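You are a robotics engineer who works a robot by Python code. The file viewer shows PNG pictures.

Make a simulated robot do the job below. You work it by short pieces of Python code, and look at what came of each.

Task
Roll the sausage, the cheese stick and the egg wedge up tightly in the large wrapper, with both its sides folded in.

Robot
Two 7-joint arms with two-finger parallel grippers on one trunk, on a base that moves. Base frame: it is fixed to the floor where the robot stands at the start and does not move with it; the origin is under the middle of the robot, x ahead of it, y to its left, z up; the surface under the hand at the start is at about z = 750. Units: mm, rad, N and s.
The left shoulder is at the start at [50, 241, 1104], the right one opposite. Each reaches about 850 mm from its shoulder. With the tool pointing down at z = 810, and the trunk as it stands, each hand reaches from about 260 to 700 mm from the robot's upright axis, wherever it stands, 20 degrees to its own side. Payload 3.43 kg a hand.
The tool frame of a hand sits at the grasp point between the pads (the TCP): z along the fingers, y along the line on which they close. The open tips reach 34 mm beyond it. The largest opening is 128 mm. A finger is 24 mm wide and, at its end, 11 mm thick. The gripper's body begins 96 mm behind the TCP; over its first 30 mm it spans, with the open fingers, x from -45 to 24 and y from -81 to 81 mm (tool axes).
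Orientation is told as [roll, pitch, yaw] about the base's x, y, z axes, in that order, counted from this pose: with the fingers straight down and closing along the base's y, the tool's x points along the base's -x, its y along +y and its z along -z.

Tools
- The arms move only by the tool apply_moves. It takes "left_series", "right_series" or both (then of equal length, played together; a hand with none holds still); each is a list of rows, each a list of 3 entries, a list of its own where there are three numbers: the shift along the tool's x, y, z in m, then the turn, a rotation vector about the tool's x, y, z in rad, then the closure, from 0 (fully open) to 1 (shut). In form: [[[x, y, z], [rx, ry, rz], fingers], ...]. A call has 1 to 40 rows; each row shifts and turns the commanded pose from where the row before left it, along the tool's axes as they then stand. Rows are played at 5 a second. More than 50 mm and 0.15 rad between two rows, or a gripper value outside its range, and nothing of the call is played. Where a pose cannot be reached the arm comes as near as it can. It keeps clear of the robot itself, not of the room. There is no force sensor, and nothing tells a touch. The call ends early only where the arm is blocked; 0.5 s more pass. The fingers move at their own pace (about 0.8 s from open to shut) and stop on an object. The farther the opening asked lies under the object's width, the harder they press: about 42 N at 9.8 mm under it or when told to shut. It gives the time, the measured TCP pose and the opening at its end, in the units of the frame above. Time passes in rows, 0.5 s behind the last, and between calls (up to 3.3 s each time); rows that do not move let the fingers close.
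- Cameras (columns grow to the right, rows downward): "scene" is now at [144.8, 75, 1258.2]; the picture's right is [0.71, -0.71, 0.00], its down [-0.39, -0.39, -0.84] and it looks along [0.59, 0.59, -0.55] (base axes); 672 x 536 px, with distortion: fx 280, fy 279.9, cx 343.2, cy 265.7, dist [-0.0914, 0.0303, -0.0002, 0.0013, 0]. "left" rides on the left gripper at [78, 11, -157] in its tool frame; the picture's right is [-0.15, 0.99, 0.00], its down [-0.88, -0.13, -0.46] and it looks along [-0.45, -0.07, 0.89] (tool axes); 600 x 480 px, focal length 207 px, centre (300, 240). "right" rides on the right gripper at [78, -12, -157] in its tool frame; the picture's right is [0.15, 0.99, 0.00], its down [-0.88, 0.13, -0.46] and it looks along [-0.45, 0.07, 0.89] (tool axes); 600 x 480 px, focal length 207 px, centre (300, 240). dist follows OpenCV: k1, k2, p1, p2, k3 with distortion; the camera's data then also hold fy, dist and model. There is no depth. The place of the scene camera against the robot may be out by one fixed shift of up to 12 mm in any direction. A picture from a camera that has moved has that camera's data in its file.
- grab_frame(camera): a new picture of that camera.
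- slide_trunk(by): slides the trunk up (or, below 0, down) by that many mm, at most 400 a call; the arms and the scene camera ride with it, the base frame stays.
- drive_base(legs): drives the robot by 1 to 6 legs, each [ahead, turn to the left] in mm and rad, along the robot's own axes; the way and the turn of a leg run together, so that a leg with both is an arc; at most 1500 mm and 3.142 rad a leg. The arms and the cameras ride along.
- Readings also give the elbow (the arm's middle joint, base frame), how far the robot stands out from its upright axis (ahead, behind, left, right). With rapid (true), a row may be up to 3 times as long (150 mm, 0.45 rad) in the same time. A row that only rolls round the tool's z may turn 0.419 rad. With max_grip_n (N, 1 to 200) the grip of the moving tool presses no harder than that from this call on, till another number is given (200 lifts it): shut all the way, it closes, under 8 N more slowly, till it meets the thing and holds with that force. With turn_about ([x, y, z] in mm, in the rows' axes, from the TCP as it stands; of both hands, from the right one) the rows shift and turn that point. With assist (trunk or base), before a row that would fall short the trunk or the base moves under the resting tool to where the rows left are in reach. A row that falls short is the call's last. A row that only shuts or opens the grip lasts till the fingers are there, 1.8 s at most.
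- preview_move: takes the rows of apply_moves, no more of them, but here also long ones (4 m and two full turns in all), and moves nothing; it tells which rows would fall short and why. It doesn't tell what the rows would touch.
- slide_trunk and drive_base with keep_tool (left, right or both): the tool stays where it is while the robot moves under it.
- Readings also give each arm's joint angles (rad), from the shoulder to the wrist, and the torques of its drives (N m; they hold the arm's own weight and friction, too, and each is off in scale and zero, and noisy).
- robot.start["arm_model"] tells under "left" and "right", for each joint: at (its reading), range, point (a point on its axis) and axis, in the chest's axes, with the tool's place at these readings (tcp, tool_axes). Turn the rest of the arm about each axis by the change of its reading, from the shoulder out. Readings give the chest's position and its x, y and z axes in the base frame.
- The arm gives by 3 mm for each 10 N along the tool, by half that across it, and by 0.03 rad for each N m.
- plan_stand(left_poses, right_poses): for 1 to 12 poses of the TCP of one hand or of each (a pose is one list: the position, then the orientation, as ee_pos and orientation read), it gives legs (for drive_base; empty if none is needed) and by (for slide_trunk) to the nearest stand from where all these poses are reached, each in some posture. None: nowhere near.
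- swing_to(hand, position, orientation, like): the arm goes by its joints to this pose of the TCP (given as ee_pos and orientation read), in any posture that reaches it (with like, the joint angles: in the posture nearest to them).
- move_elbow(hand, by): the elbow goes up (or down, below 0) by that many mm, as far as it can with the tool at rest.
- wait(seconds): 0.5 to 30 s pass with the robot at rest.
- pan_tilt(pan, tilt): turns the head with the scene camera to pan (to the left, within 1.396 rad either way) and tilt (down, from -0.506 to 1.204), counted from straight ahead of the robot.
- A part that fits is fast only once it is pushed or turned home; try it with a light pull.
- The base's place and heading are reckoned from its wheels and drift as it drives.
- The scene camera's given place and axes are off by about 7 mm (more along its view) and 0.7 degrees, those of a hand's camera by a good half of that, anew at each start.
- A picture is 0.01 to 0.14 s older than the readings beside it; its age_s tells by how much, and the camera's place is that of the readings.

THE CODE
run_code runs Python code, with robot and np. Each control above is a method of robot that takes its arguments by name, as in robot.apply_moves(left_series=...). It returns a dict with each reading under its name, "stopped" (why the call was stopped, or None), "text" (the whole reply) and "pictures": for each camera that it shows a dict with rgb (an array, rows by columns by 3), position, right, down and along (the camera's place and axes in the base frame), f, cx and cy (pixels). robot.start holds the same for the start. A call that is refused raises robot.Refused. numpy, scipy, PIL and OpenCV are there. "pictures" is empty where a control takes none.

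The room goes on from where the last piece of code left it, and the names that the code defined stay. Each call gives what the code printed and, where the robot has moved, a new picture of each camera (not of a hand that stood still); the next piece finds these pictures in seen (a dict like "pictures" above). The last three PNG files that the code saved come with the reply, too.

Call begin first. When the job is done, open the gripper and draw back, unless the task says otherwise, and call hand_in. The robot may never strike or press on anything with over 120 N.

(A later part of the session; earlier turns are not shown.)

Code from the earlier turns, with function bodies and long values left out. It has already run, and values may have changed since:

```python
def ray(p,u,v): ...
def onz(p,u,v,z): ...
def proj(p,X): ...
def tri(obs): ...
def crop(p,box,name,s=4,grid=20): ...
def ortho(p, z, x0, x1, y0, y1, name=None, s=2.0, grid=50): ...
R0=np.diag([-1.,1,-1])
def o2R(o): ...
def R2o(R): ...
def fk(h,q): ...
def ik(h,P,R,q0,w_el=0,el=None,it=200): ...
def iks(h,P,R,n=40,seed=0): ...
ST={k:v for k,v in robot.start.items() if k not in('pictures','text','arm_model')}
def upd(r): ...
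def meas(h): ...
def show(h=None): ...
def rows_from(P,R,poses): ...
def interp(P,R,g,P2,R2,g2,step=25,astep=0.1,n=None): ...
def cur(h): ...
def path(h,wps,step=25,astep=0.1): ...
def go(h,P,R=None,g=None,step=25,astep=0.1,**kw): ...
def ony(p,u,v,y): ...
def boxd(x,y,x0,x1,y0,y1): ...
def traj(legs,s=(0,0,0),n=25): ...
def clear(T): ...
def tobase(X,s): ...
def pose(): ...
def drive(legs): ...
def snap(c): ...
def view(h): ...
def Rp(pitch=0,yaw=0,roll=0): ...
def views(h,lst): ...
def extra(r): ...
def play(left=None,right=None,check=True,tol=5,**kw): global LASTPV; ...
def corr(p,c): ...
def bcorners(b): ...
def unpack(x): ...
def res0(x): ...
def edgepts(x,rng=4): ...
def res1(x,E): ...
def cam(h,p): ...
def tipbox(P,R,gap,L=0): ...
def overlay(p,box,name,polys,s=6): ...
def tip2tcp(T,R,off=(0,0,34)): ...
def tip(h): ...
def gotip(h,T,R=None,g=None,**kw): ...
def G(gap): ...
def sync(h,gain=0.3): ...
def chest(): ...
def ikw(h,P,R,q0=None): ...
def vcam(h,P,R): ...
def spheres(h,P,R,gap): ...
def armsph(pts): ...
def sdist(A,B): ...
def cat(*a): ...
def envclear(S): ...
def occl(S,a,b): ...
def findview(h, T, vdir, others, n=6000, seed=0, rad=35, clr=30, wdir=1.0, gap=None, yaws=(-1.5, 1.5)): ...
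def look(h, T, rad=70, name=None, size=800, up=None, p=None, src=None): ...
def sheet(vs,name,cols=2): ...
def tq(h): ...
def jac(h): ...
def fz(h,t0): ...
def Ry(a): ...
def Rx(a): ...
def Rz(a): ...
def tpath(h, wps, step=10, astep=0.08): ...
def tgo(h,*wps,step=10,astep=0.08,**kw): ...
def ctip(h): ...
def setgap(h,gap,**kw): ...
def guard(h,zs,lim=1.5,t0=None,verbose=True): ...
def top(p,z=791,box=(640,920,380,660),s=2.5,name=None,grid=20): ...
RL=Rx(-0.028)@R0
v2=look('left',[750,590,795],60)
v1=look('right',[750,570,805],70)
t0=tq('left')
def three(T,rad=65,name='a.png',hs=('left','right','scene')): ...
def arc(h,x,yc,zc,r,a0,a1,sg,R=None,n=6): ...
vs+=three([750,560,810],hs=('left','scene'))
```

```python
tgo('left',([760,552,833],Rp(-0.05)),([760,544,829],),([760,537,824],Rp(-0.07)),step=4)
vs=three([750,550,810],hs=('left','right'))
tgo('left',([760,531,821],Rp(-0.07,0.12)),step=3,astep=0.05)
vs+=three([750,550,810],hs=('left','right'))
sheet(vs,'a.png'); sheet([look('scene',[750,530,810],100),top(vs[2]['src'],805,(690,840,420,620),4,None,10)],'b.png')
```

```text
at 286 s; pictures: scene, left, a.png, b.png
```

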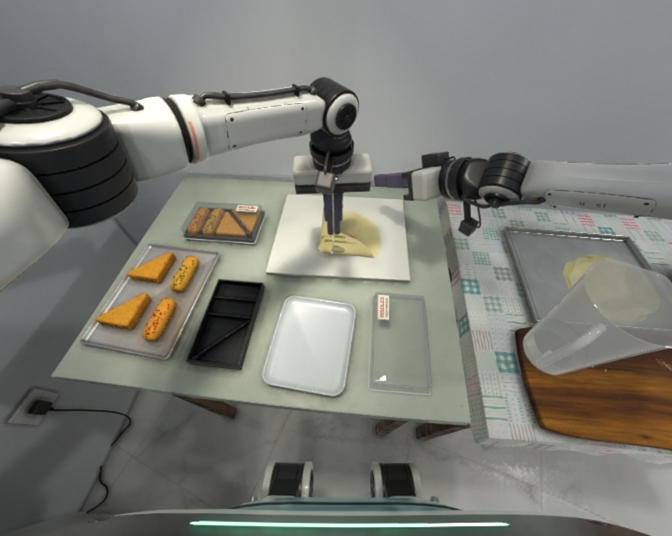

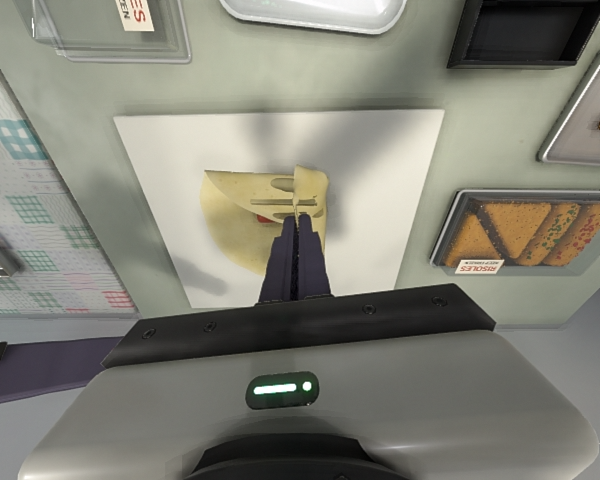

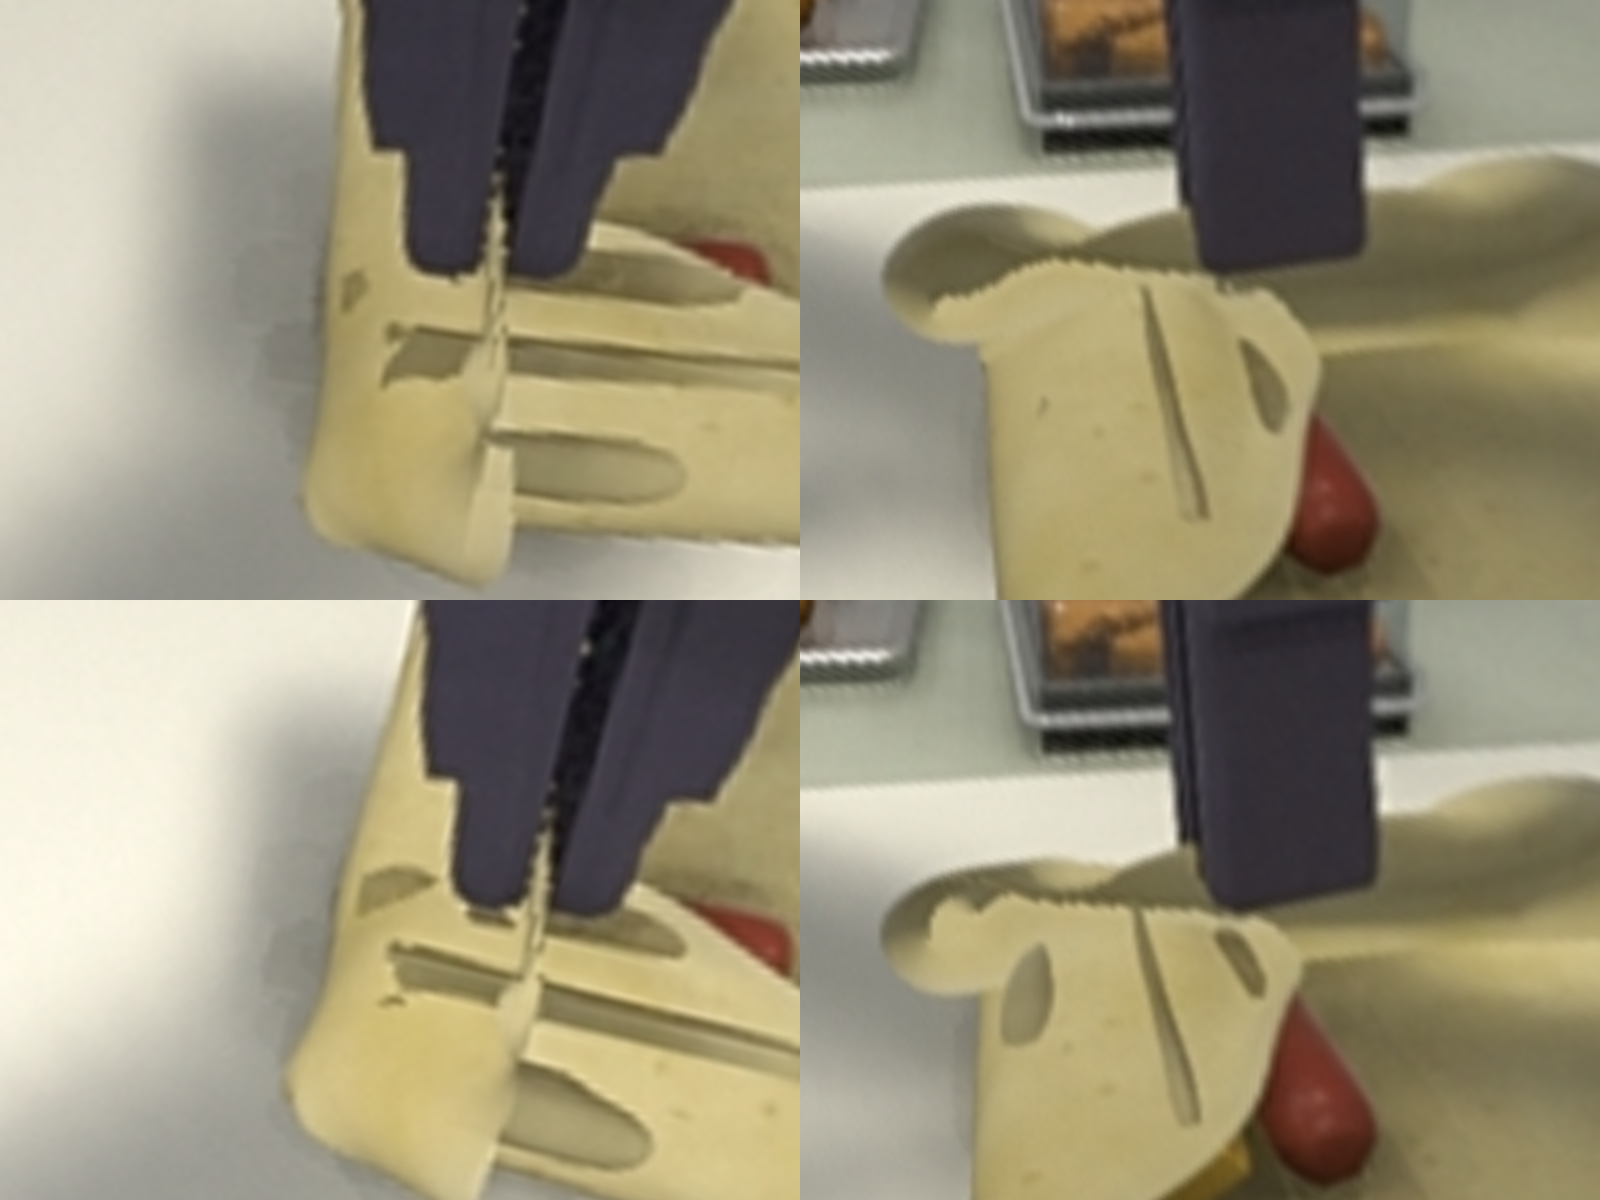

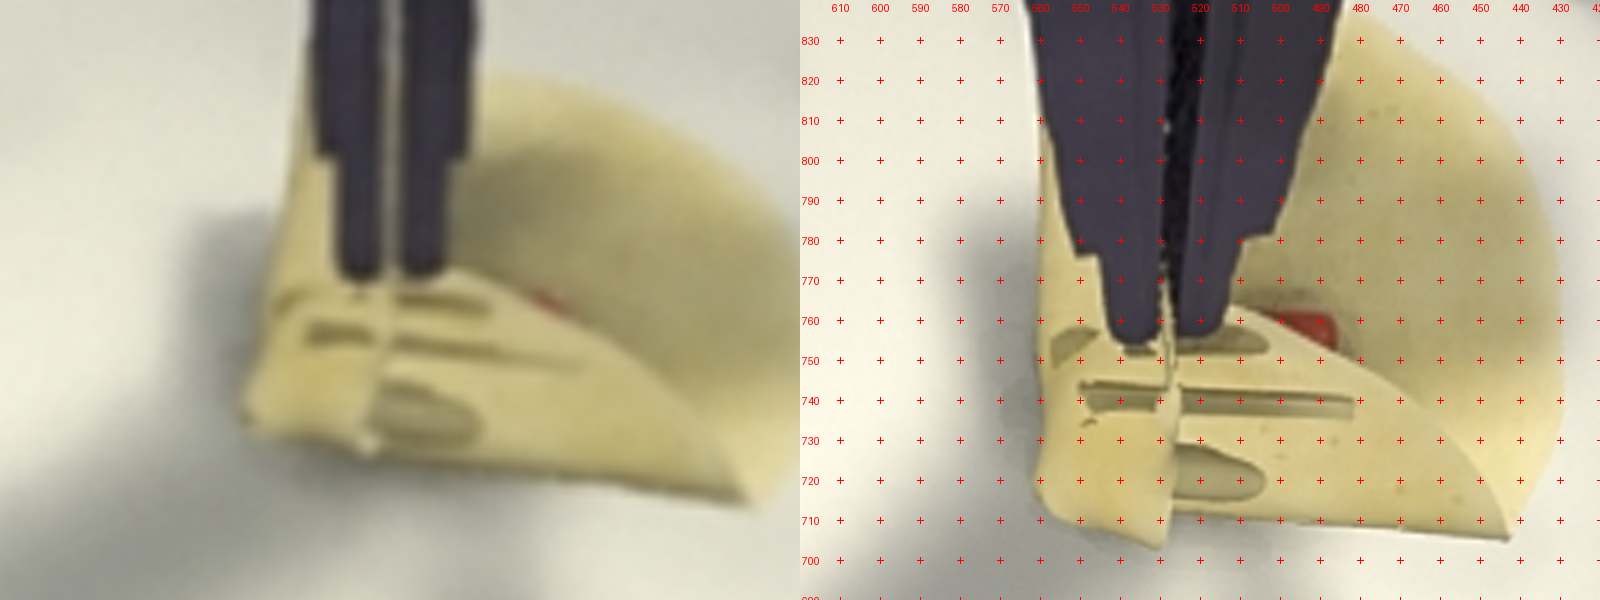

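```python
tgo('left',([760,528,819],Rp(-0.07,0.05)),step=2)
tgo('left',([760,520,819],Rp(-0.07,0.0),G(22)),step=1.5,astep=0.02); upd(robot.wait(seconds=0.6)); print(ST['left_finger_gap'])
vs=three([750,540,810],hs=('left','right'))
tgo('left',([760,520,835],Rp(-0.08)),step=4); upd(robot.wait(seconds=1))
vs+=three([750,540,810],hs=('left','right'))
sheet(vs,'a.png'); sheet([look('scene',[750,530,810],100),top(vs[2]['src'],805,(690,840,420,620),4,None,10)],'b.png')
```

```text
22.4
at 291 s; pictures: scene, left, a.png, b.png
```

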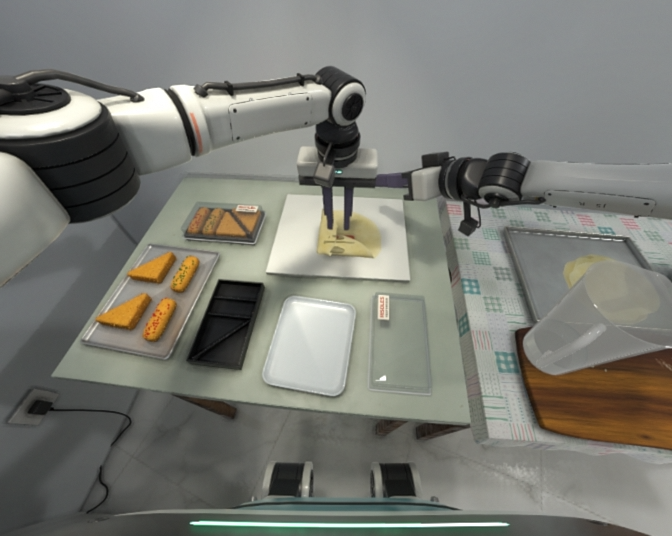

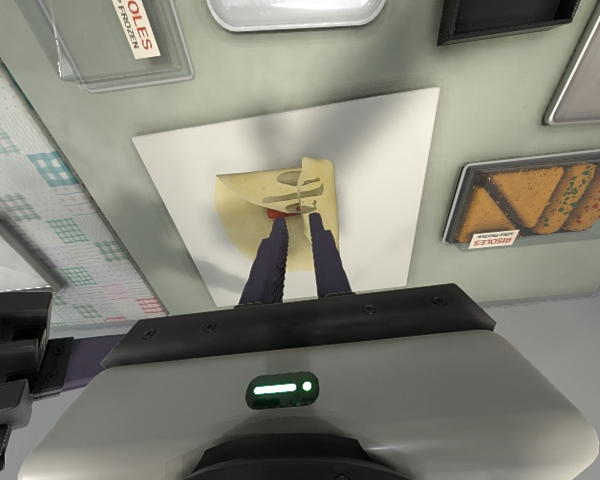

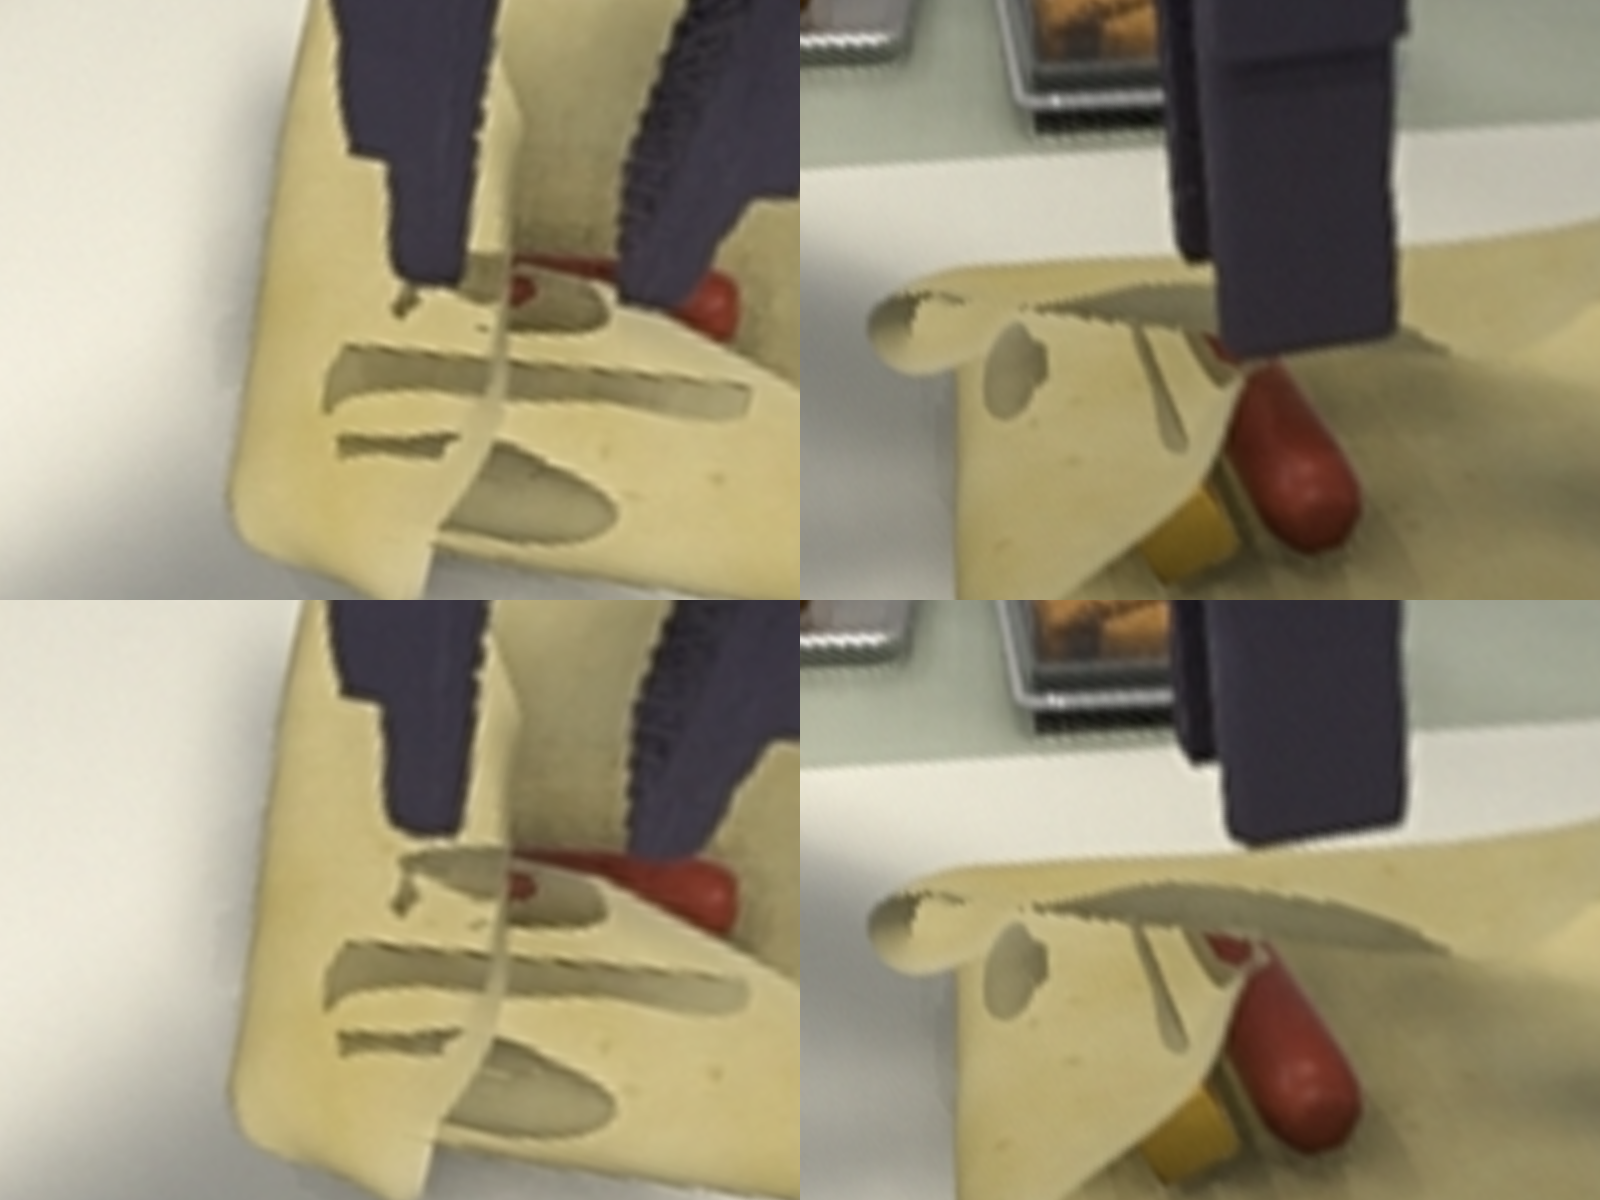

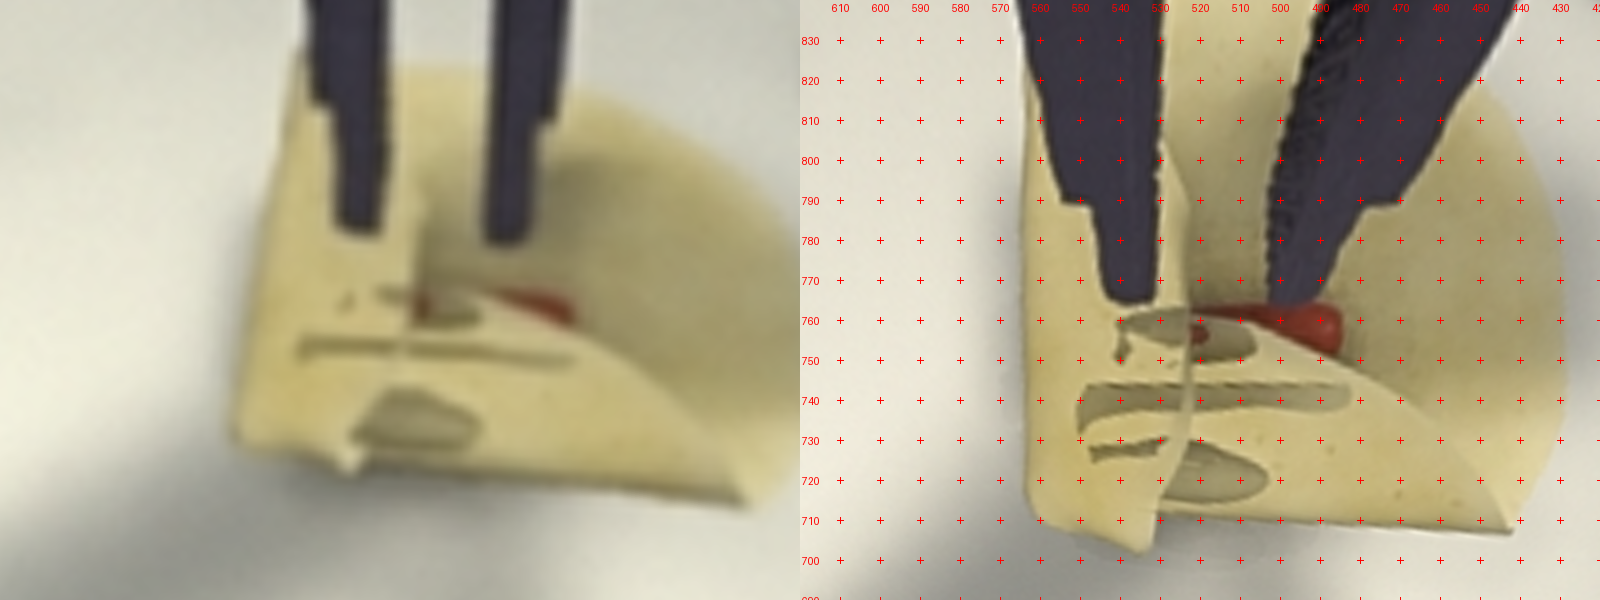

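```python
Rq=Rp(-0.12)
tgo('left',([778,502,830],Rq,1.0),([778,502,798],Rq),step=8,max_grip_n=200); sync('left'); print(tip('left'),ST['left_finger_gap'])
tgo('left',([778,535,798],),step=4)
vs=three([760,550,805],70,hs=('left','right'))
tgo('left',([776,560,800],),([772,585,802],),step=4)
vs+=three([760,560,805],70,hs=('left','right'))
sheet(vs,'a.png')
```

```text
[778.635 503.796 797.729] 0.0
at 299 s; pictures: scene, left, a.png
```

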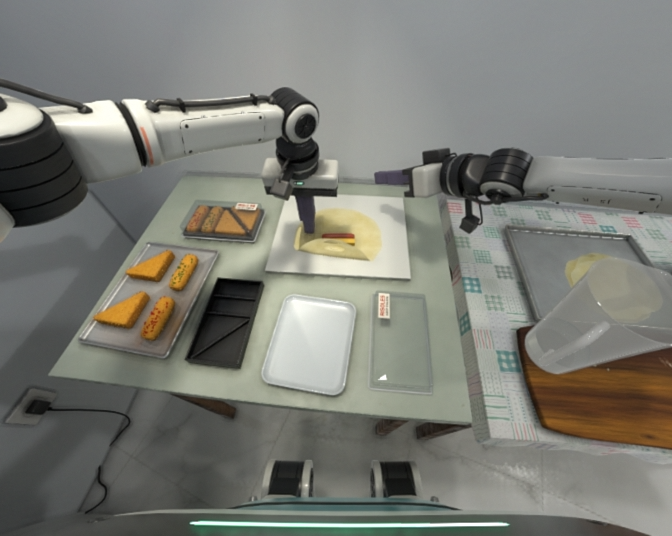

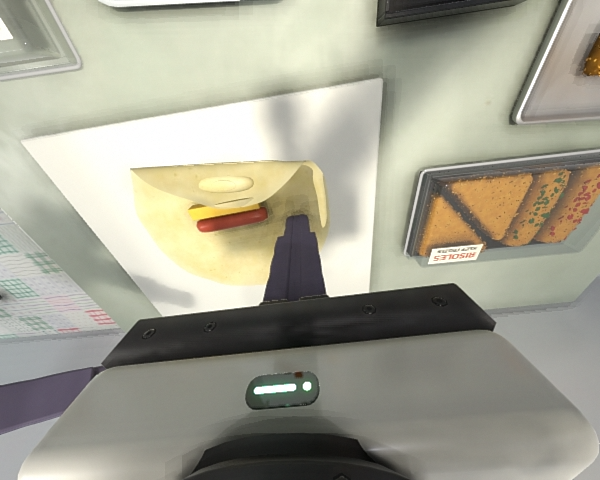

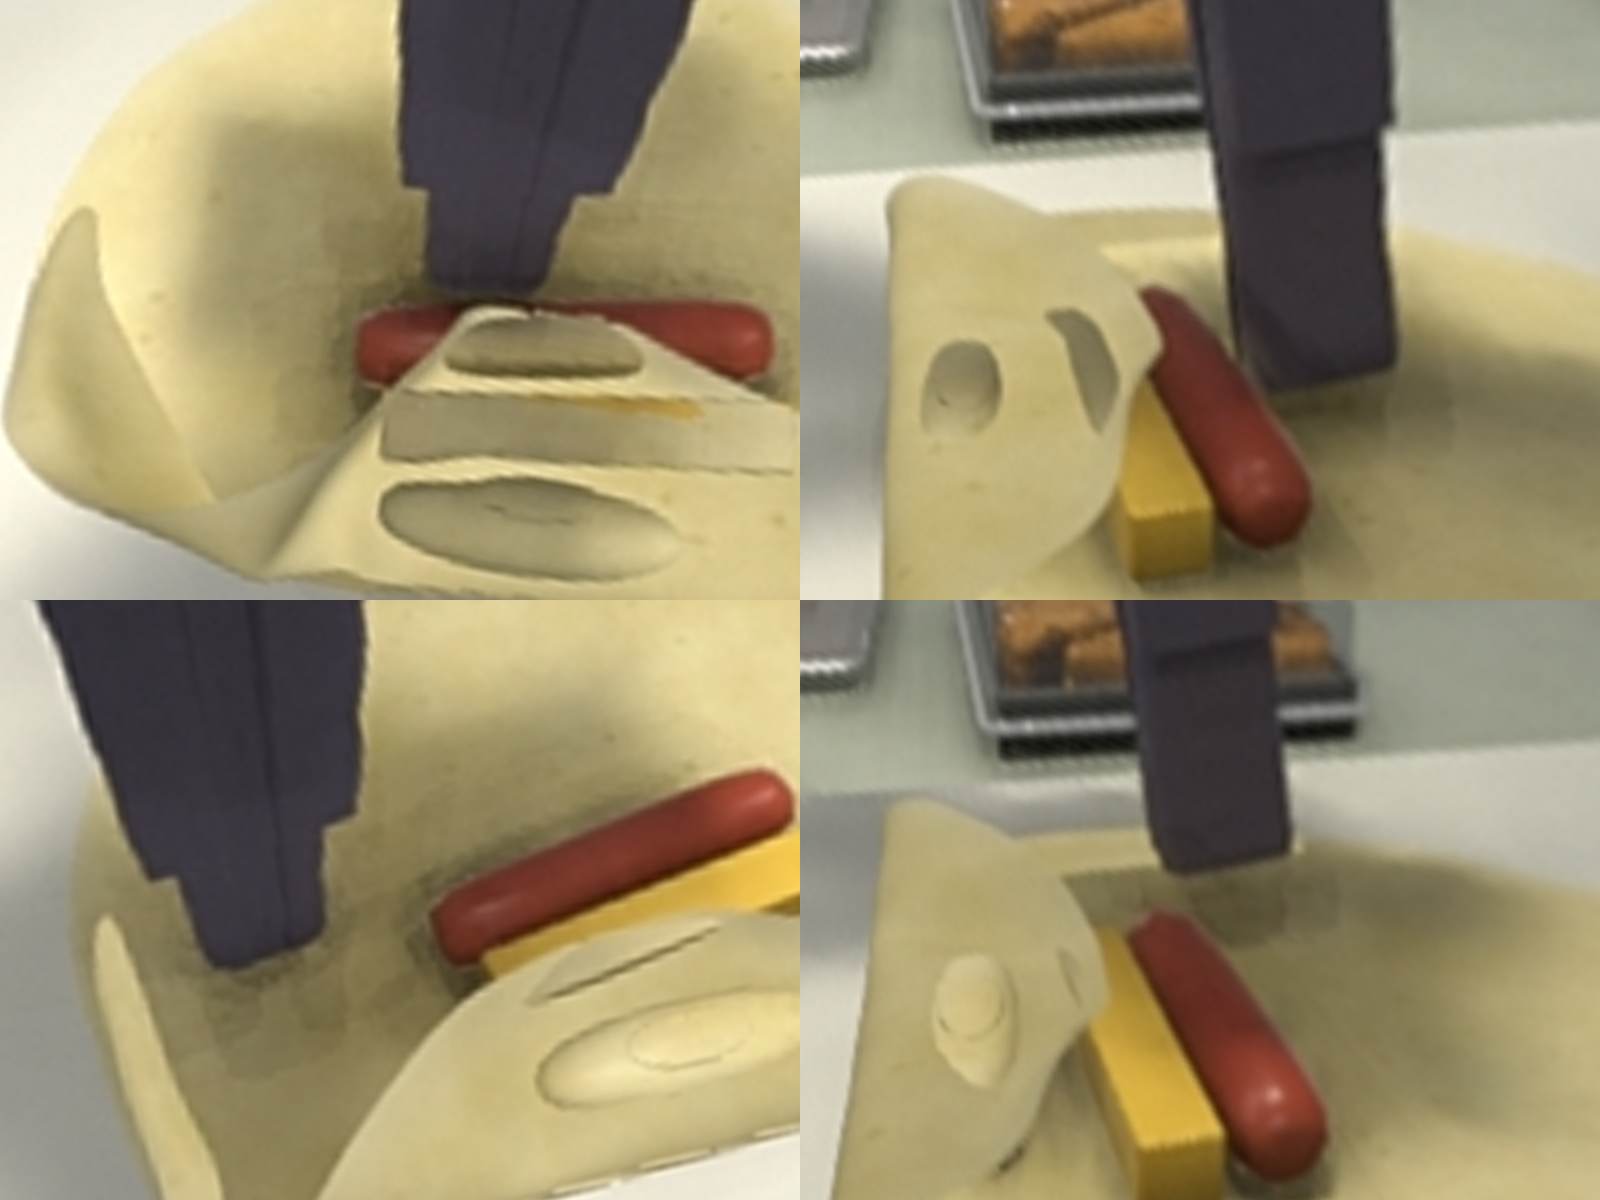

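```python
tgo('left',([760,579,802],Rp(-0.05)),([720,579,801],R0),([690,577,800],),step=4)
vs=three([715,540,805],80,hs=('left','right'))
tgo('left',([675,575,802],),([675,575,830],),step=6); sync('left')
tgo('left',([790,520,870],Rp(-0.22),G(110)),step=20); sync('left')
pA=cam('left',snap('left'))
vs+=[look('right',[730,520,800],80)]
sheet(vs,'a.png'); top(pA,793,(630,890,390,660),3.5,'b.png')
```

```text
at 308 s; pictures: scene, left, a.png, b.png
```

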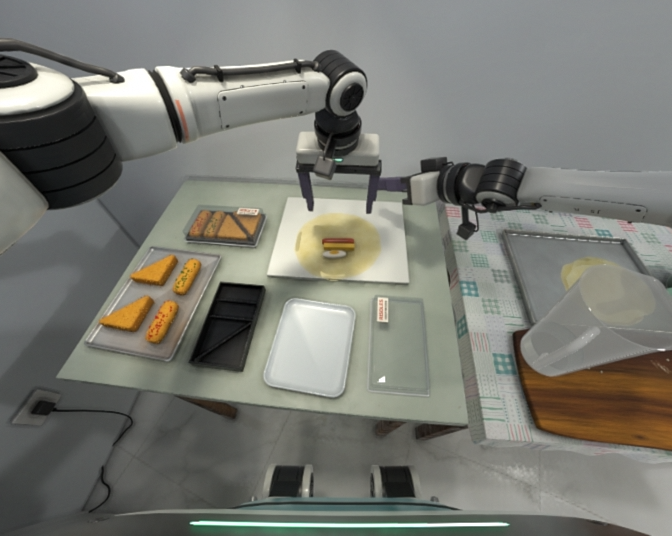

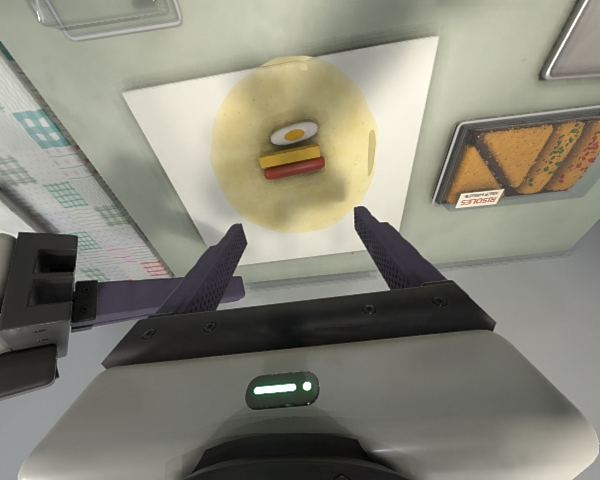

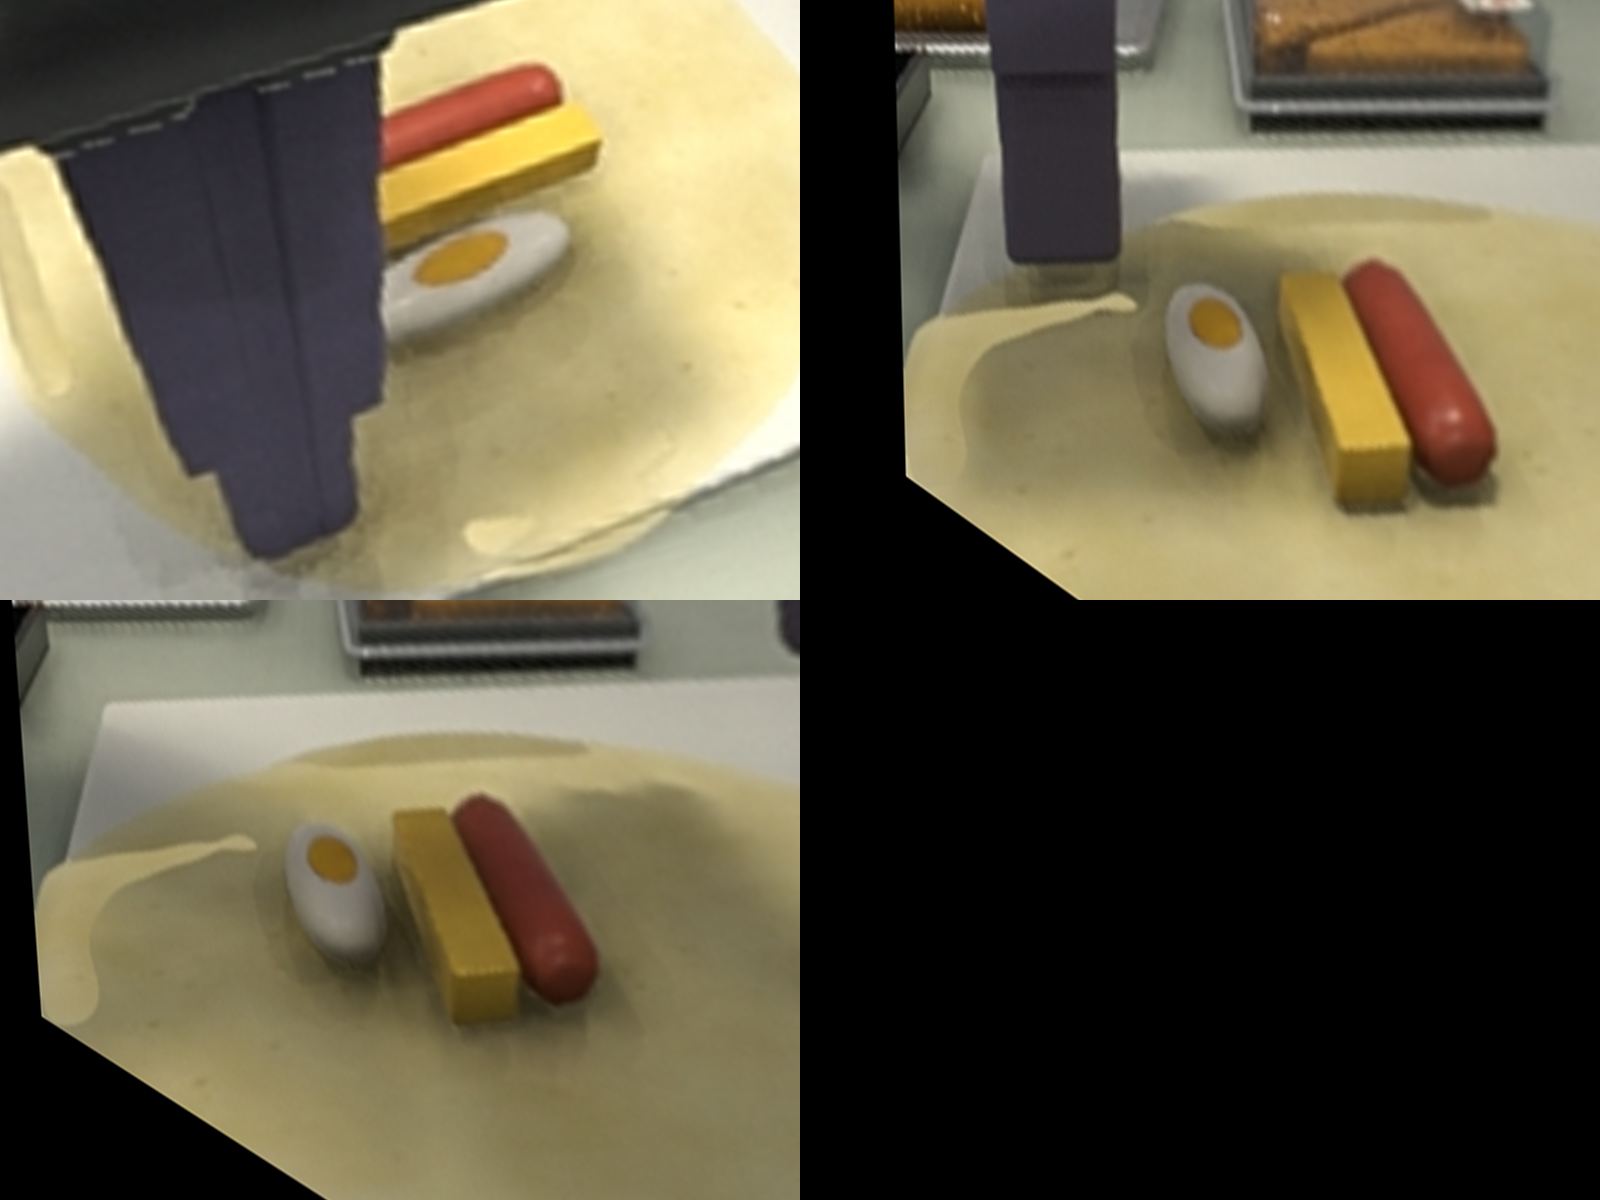

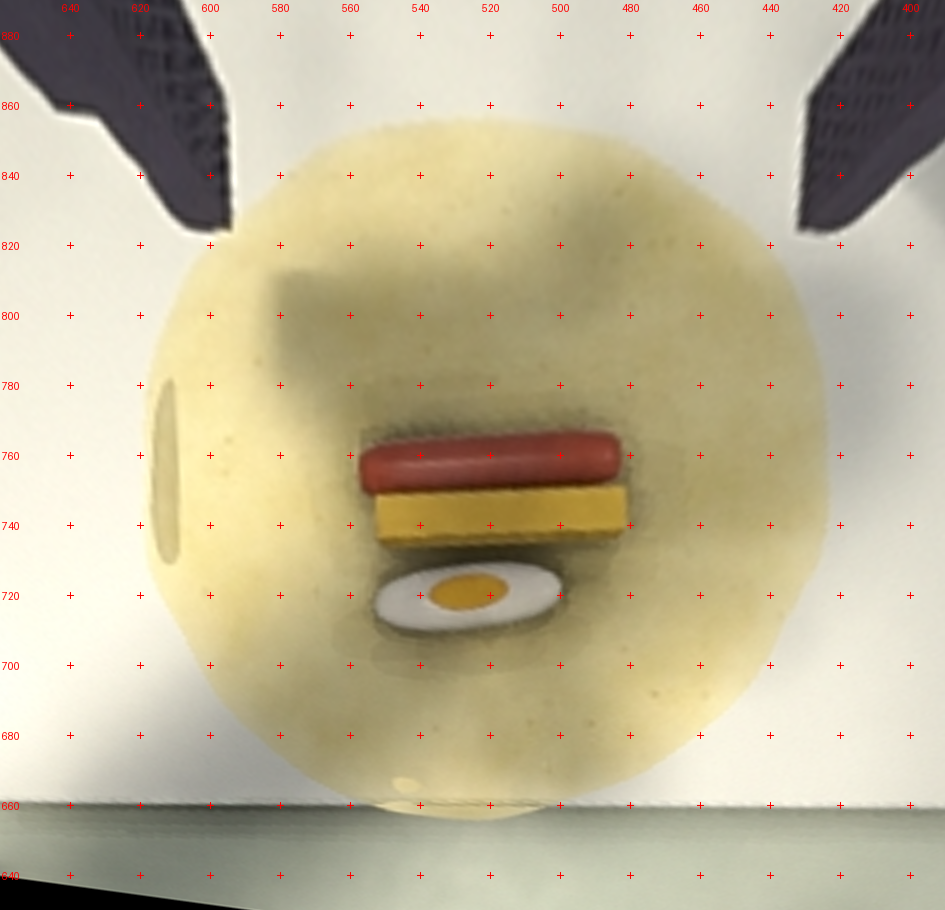

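```python
Rq=Rp(-0.2)
tgo('left',([797,521,830],Rq,1.0),([797,521,801],Rq),step=10,max_grip_n=200); sync('left'); t0=tq('left')
guard('left',[797.5,796.5,795.7,795,794.3,793.6],lim=2.5,t0=t0)
T=ctip('left'); tgo('left',(T+[14,0,0],),step=2,check=False)
T=ctip('left'); tgo('left',(T+[0,0,5],),step=4,check=False)
tgo('left',([790,521,865],Rp(-0.22),G(110)),step=15); sync('left')
pA=cam('left',snap('left')); top(pA,793,(640,890,400,650),3.5,'a.png'); top(pA,801,(700,800,460,580),7,'b.png',10)
```

```text
guard [(797.5, 797.8, 0.4), (796.5, 797.2, 0.4), (795.7, 796.8, 1.2), (795.0, 796.8, 2.2), (794.3, 796.7, 4.1)]
at 316 s; pictures: scene, left, a.png, b.png
```

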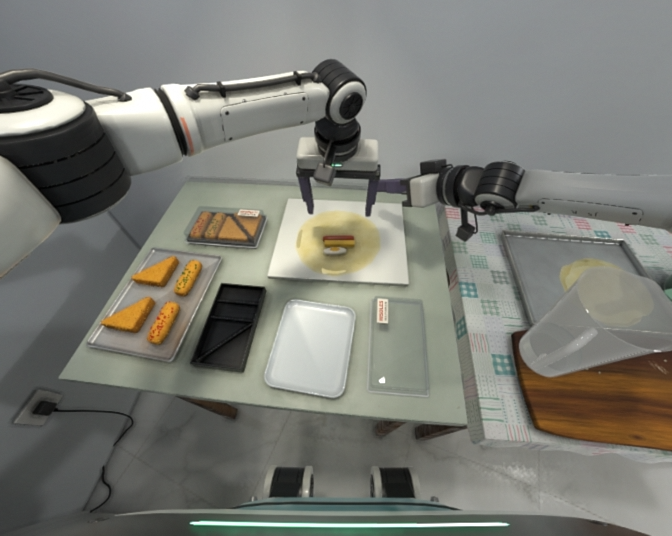

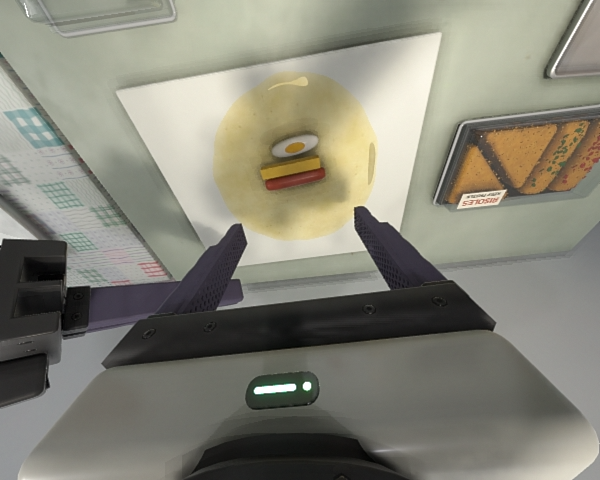

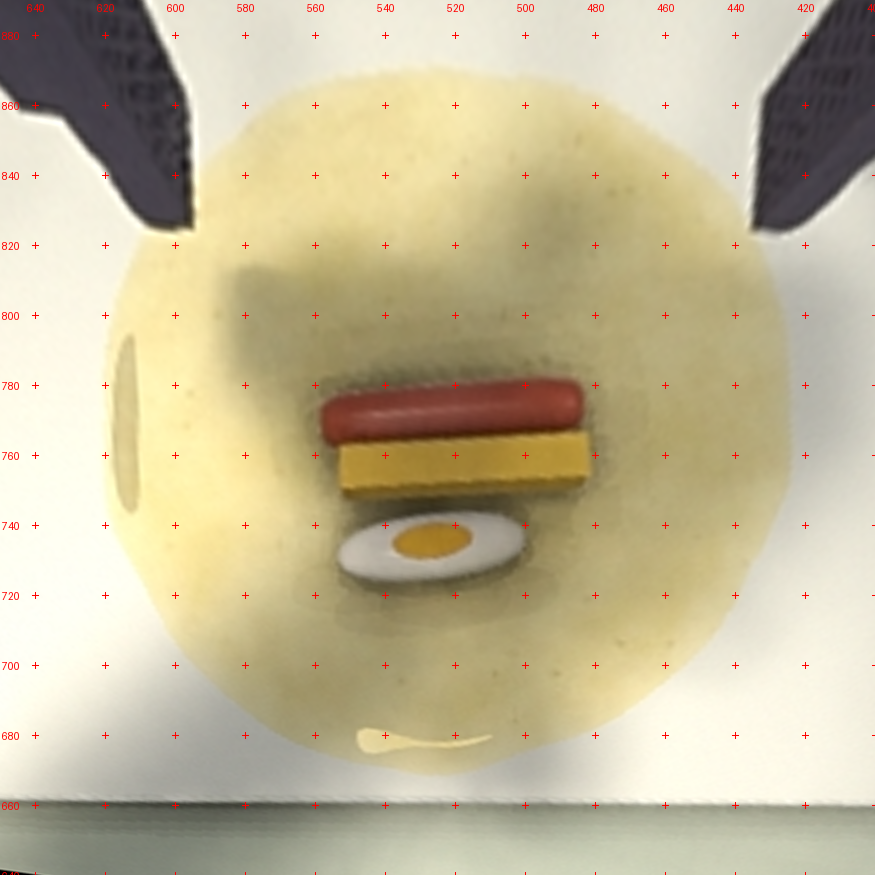

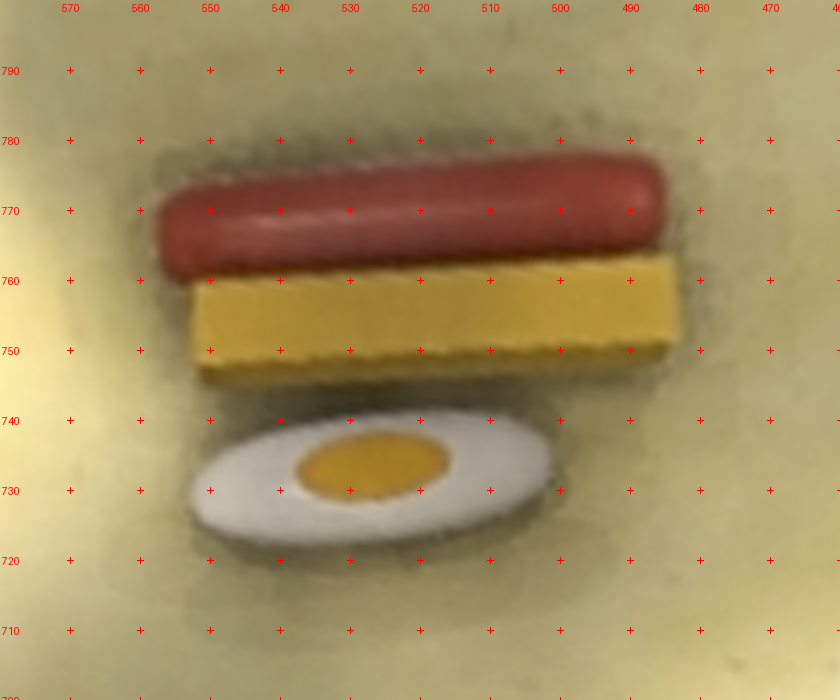

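```python
YB=1.2 # tool y minus vision y
def gp_tip(C,R,off,dep):
    # fingertip centre so that item centre C sits off mm toward tool +x from the pad's middle and dep mm up from the tip
    return np.array(C,float)-R@np.array([off,0,-dep])
def pick_len(h,C,yaw,L,pitch=-0.1,off=0,dep=4,f=4,extra=9):
    R=Rp(pitch,yaw); T=gp_tip(C,R,off,dep)
    tgo(h,([T[0],T[1],max(T[2]+30,832)],R,G(L+extra)),step=15,max_grip_n=200); sync(h)
    tgo(h,(T+[0,0,12],),step=10); sync(h); tgo(h,(T,),step=4)
    go(h,None,None,1.0,max_grip_n=f,check=False); upd(robot.wait(seconds=0.5)); print('gap',ST[h+'_finger_gap'],tip(h)-T)
    tgo(h,(T+[0,0,5],),step=3); tgo(h,([T[0],T[1],max(T[2]+30,828)],),step=10); sync(h); print('gap',ST[h+'_finger_gap'])
def over_len(h,C,yaw,pitch=-0.1,off=0,dep=4,up=5):
    R=Rp(pitch,yaw); T=gp_tip(C,R,off,dep)
    tgo(h,([T[0],T[1],max(T[2]+22,828)],R),step=12); sync(h); tgo(h,(T+[0,0,up],),step=7); sync(h); return T
def release(h,T,gap):
    tgo(h,(T,),step=2); print('at',tip(h)-T); setgap(h,gap); upd(robot.wait(seconds=0.4))
    tgo(h,([T[0],T[1],max(T[2]+28,832)],),step=8); sync(h)
pick_len('left',[732,527+YB,800.3],0.09,52,pitch=0,off=0,dep=4)
vs=[look('left',tip('left'),60)]
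T=over_len('left',[712,522+YB,801],0,pitch=0,off=0,dep=4); release('left',T,61)
pick_len('left',[769.5,521.3+YB,801],0.06,72,pitch=-0.12,off=6.5,dep=4.3)
vs+=[look('left',tip('left'),60)]
T=over_len('left',[793,522+YB,801.6],0,pitch=-0.2,off=6.5,dep=4.3); release('left',T,81)
pA=cam('left',snap('left')); sheet(vs,'a.png'); top(pA,801,(690,820,460,580),6,'b.png',10)
```

```text
gap 51.0 [-1.164 -0.182  0.2  ]
gap 51.0
at [1.166 1.366 0.3  ]
Traceback (most recent call last):
  File "code67", line 20, in <module>
    T=over_len('left',[712,522+YB,801],0,pitch=0,off=0,dep=4); release('left',T,61)
                                                               ~~~~~~~^^^^^^^^^^^^^
  File "code67", line 16, in release
    tgo(h,(T,),step=2); print('at',tip(h)-T); setgap(h,gap); upd(robot.wait(seconds=0.4))
                                                                 ~~~~~~~~~~^^^^^^^^^^^^^
Refused: 0.4 is not a number from 0.5 to 30
at 327 s; pictures: scene, left
```

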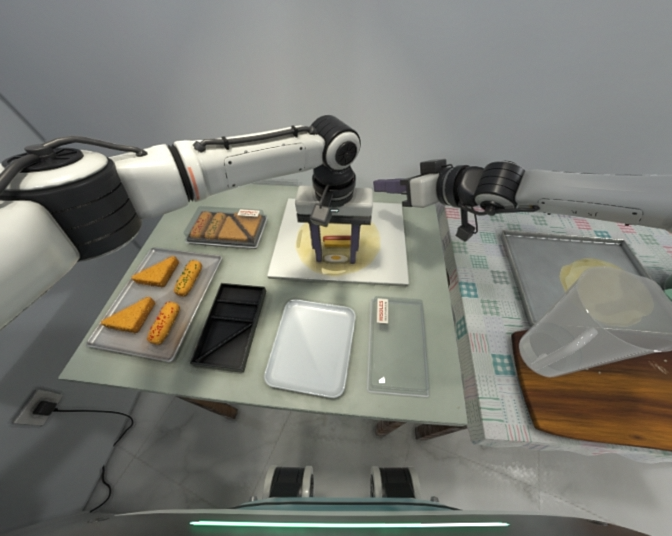

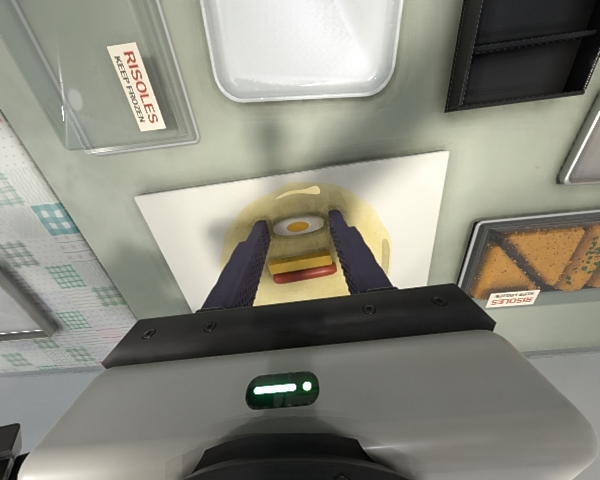

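```python
def release(h,T,gap):
    tgo(h,(T,),step=2); print('at',tip(h)-T); setgap(h,gap); upd(robot.wait(seconds=0.5))
    tgo(h,([T[0],T[1],max(T[2]+28,832)],),step=8); sync(h)
tgo('left',([712,523,832],),step=8); sync('left')
Pr,Rr=cur('right')
for d in ([0,0,0],[0,-20,0],[0,-20,-10]):
    print(d,[round(sdist(spheres('right',Pr+d,Rr,0),spheres('left',tip2tcp(T,R),R,81))) for T,R in (([800,523,797],Rp(-0.2)),([776,523,797],Rp(-0.12)),([757,518,797],Rp(-0.08)),([760,520,819],Rp(-0.07)))],envclear(spheres('right',Pr+d,Rr,0)))
go('right',Pr+[0,-18,0]); sync('right')
pick_len('left',[769.5,521.3+YB,801],0.06,72,pitch=-0.12,off=6.5,dep=4.3)
vs=[look('left',tip('left'),60)]
T=over_len('left',[790,522+YB,801.6],0,pitch=-0.2,off=6.5,dep=4.3); release('left',T,81)
pA=cam('left',snap('left')); sheet(vs,'a.png'); top(pA,801,(690,820,460,580),6,'b.png',10)
```

```text
[0, 0, 0] [2, -3, -15, -10] 1.49332463342202
[0, -20, 0] [18, 12, 2, 6] -6.976846073285969
[0, -20, -10] [17, 12, 2, 5] -9.740978785599168
gap 71.5 [1.369 0.41  0.432]
gap 71.5
at [ 0.197 -0.298 -0.265]
at 342 s; pictures: scene, right, left, a.png, b.png
```

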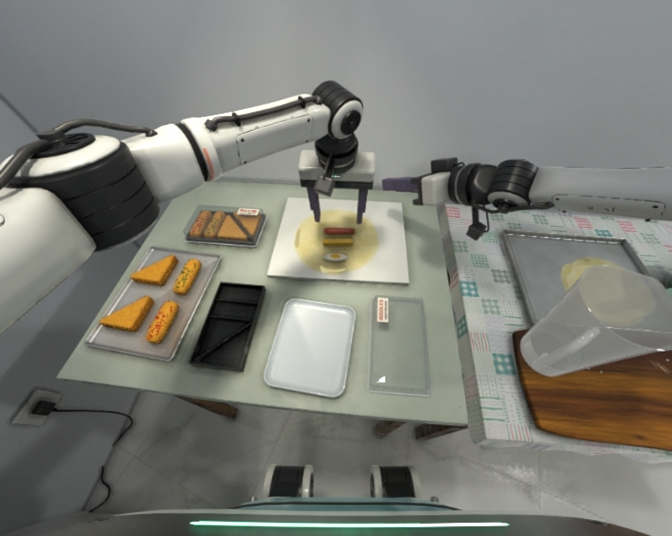

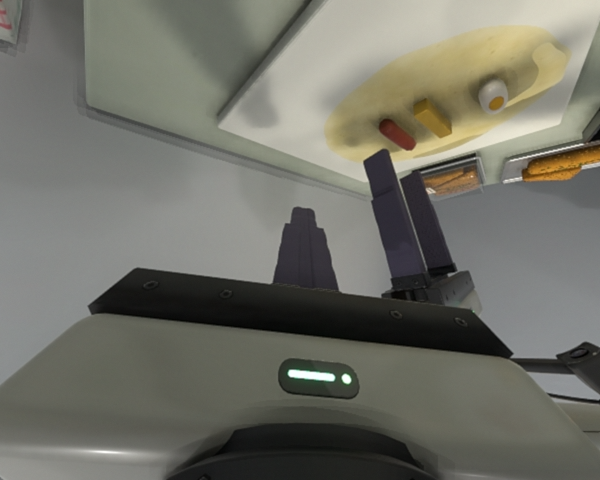

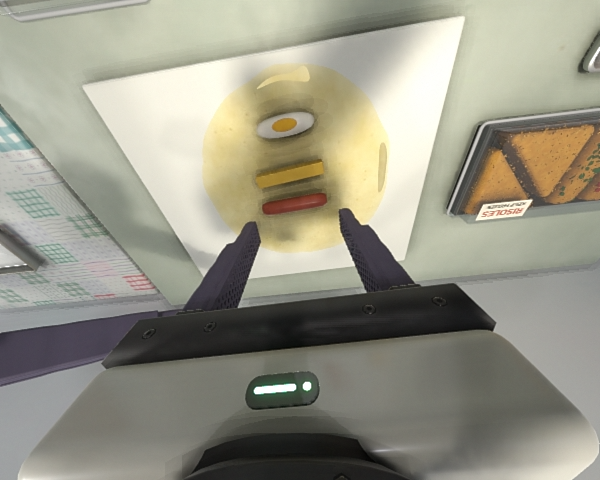

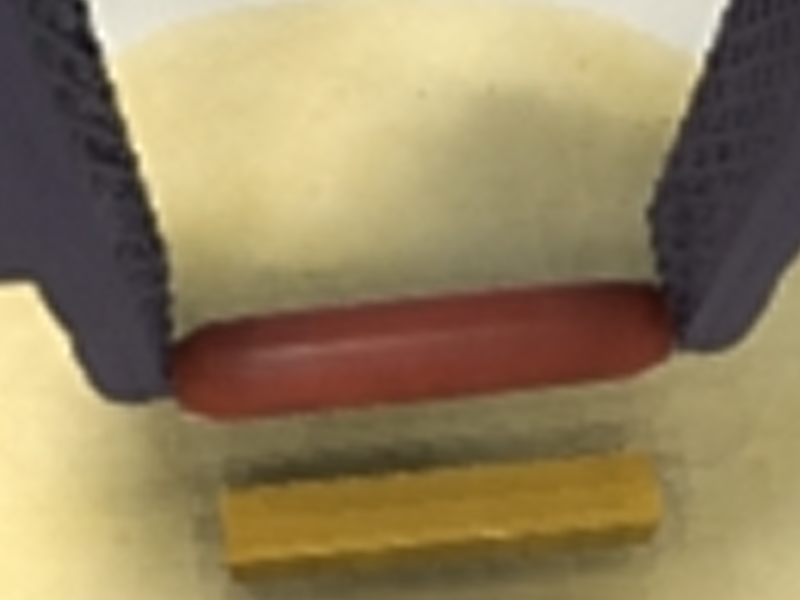

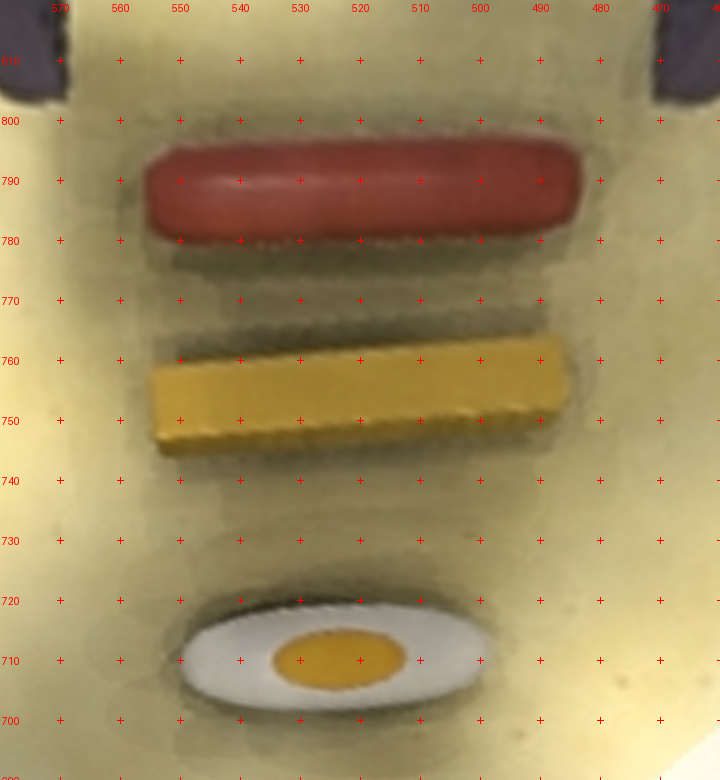

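```python
pick_len('left',[754.3,520+YB,799.6],0.075,68,pitch=-0.08,off=0,dep=3.2)
T=over_len('left',[761.5,522+YB,800.2],0,pitch=-0.08,off=0,dep=3.2); release('left',T,78)
pick_len('left',[788.5,519.7+YB,801],0.02,72,pitch=-0.17,off=0,dep=3.6)
T=over_len('left',[746,522+YB,801.6],0,pitch=-0.08,off=0,dep=3.6,up=3); TS=T
v1=look('right',[752,520,800],50); v2=look('left',[752,520,800],60)
sheet([v1,v2],'a.png'); top(v2['src'],803,(690,800,460,580),6,'b.png',10); print(tip('left'))
```

```text
gap 67.5 [-0.644 -1.205  0.007]
gap 67.5
at [ 0.463 -0.36   1.407]
gap 71.2 [-0.46  -0.273  0.238]
gap 71.2
[746.417 522.7   802.009]
at 364 s; pictures: scene, left, a.png, b.png
```

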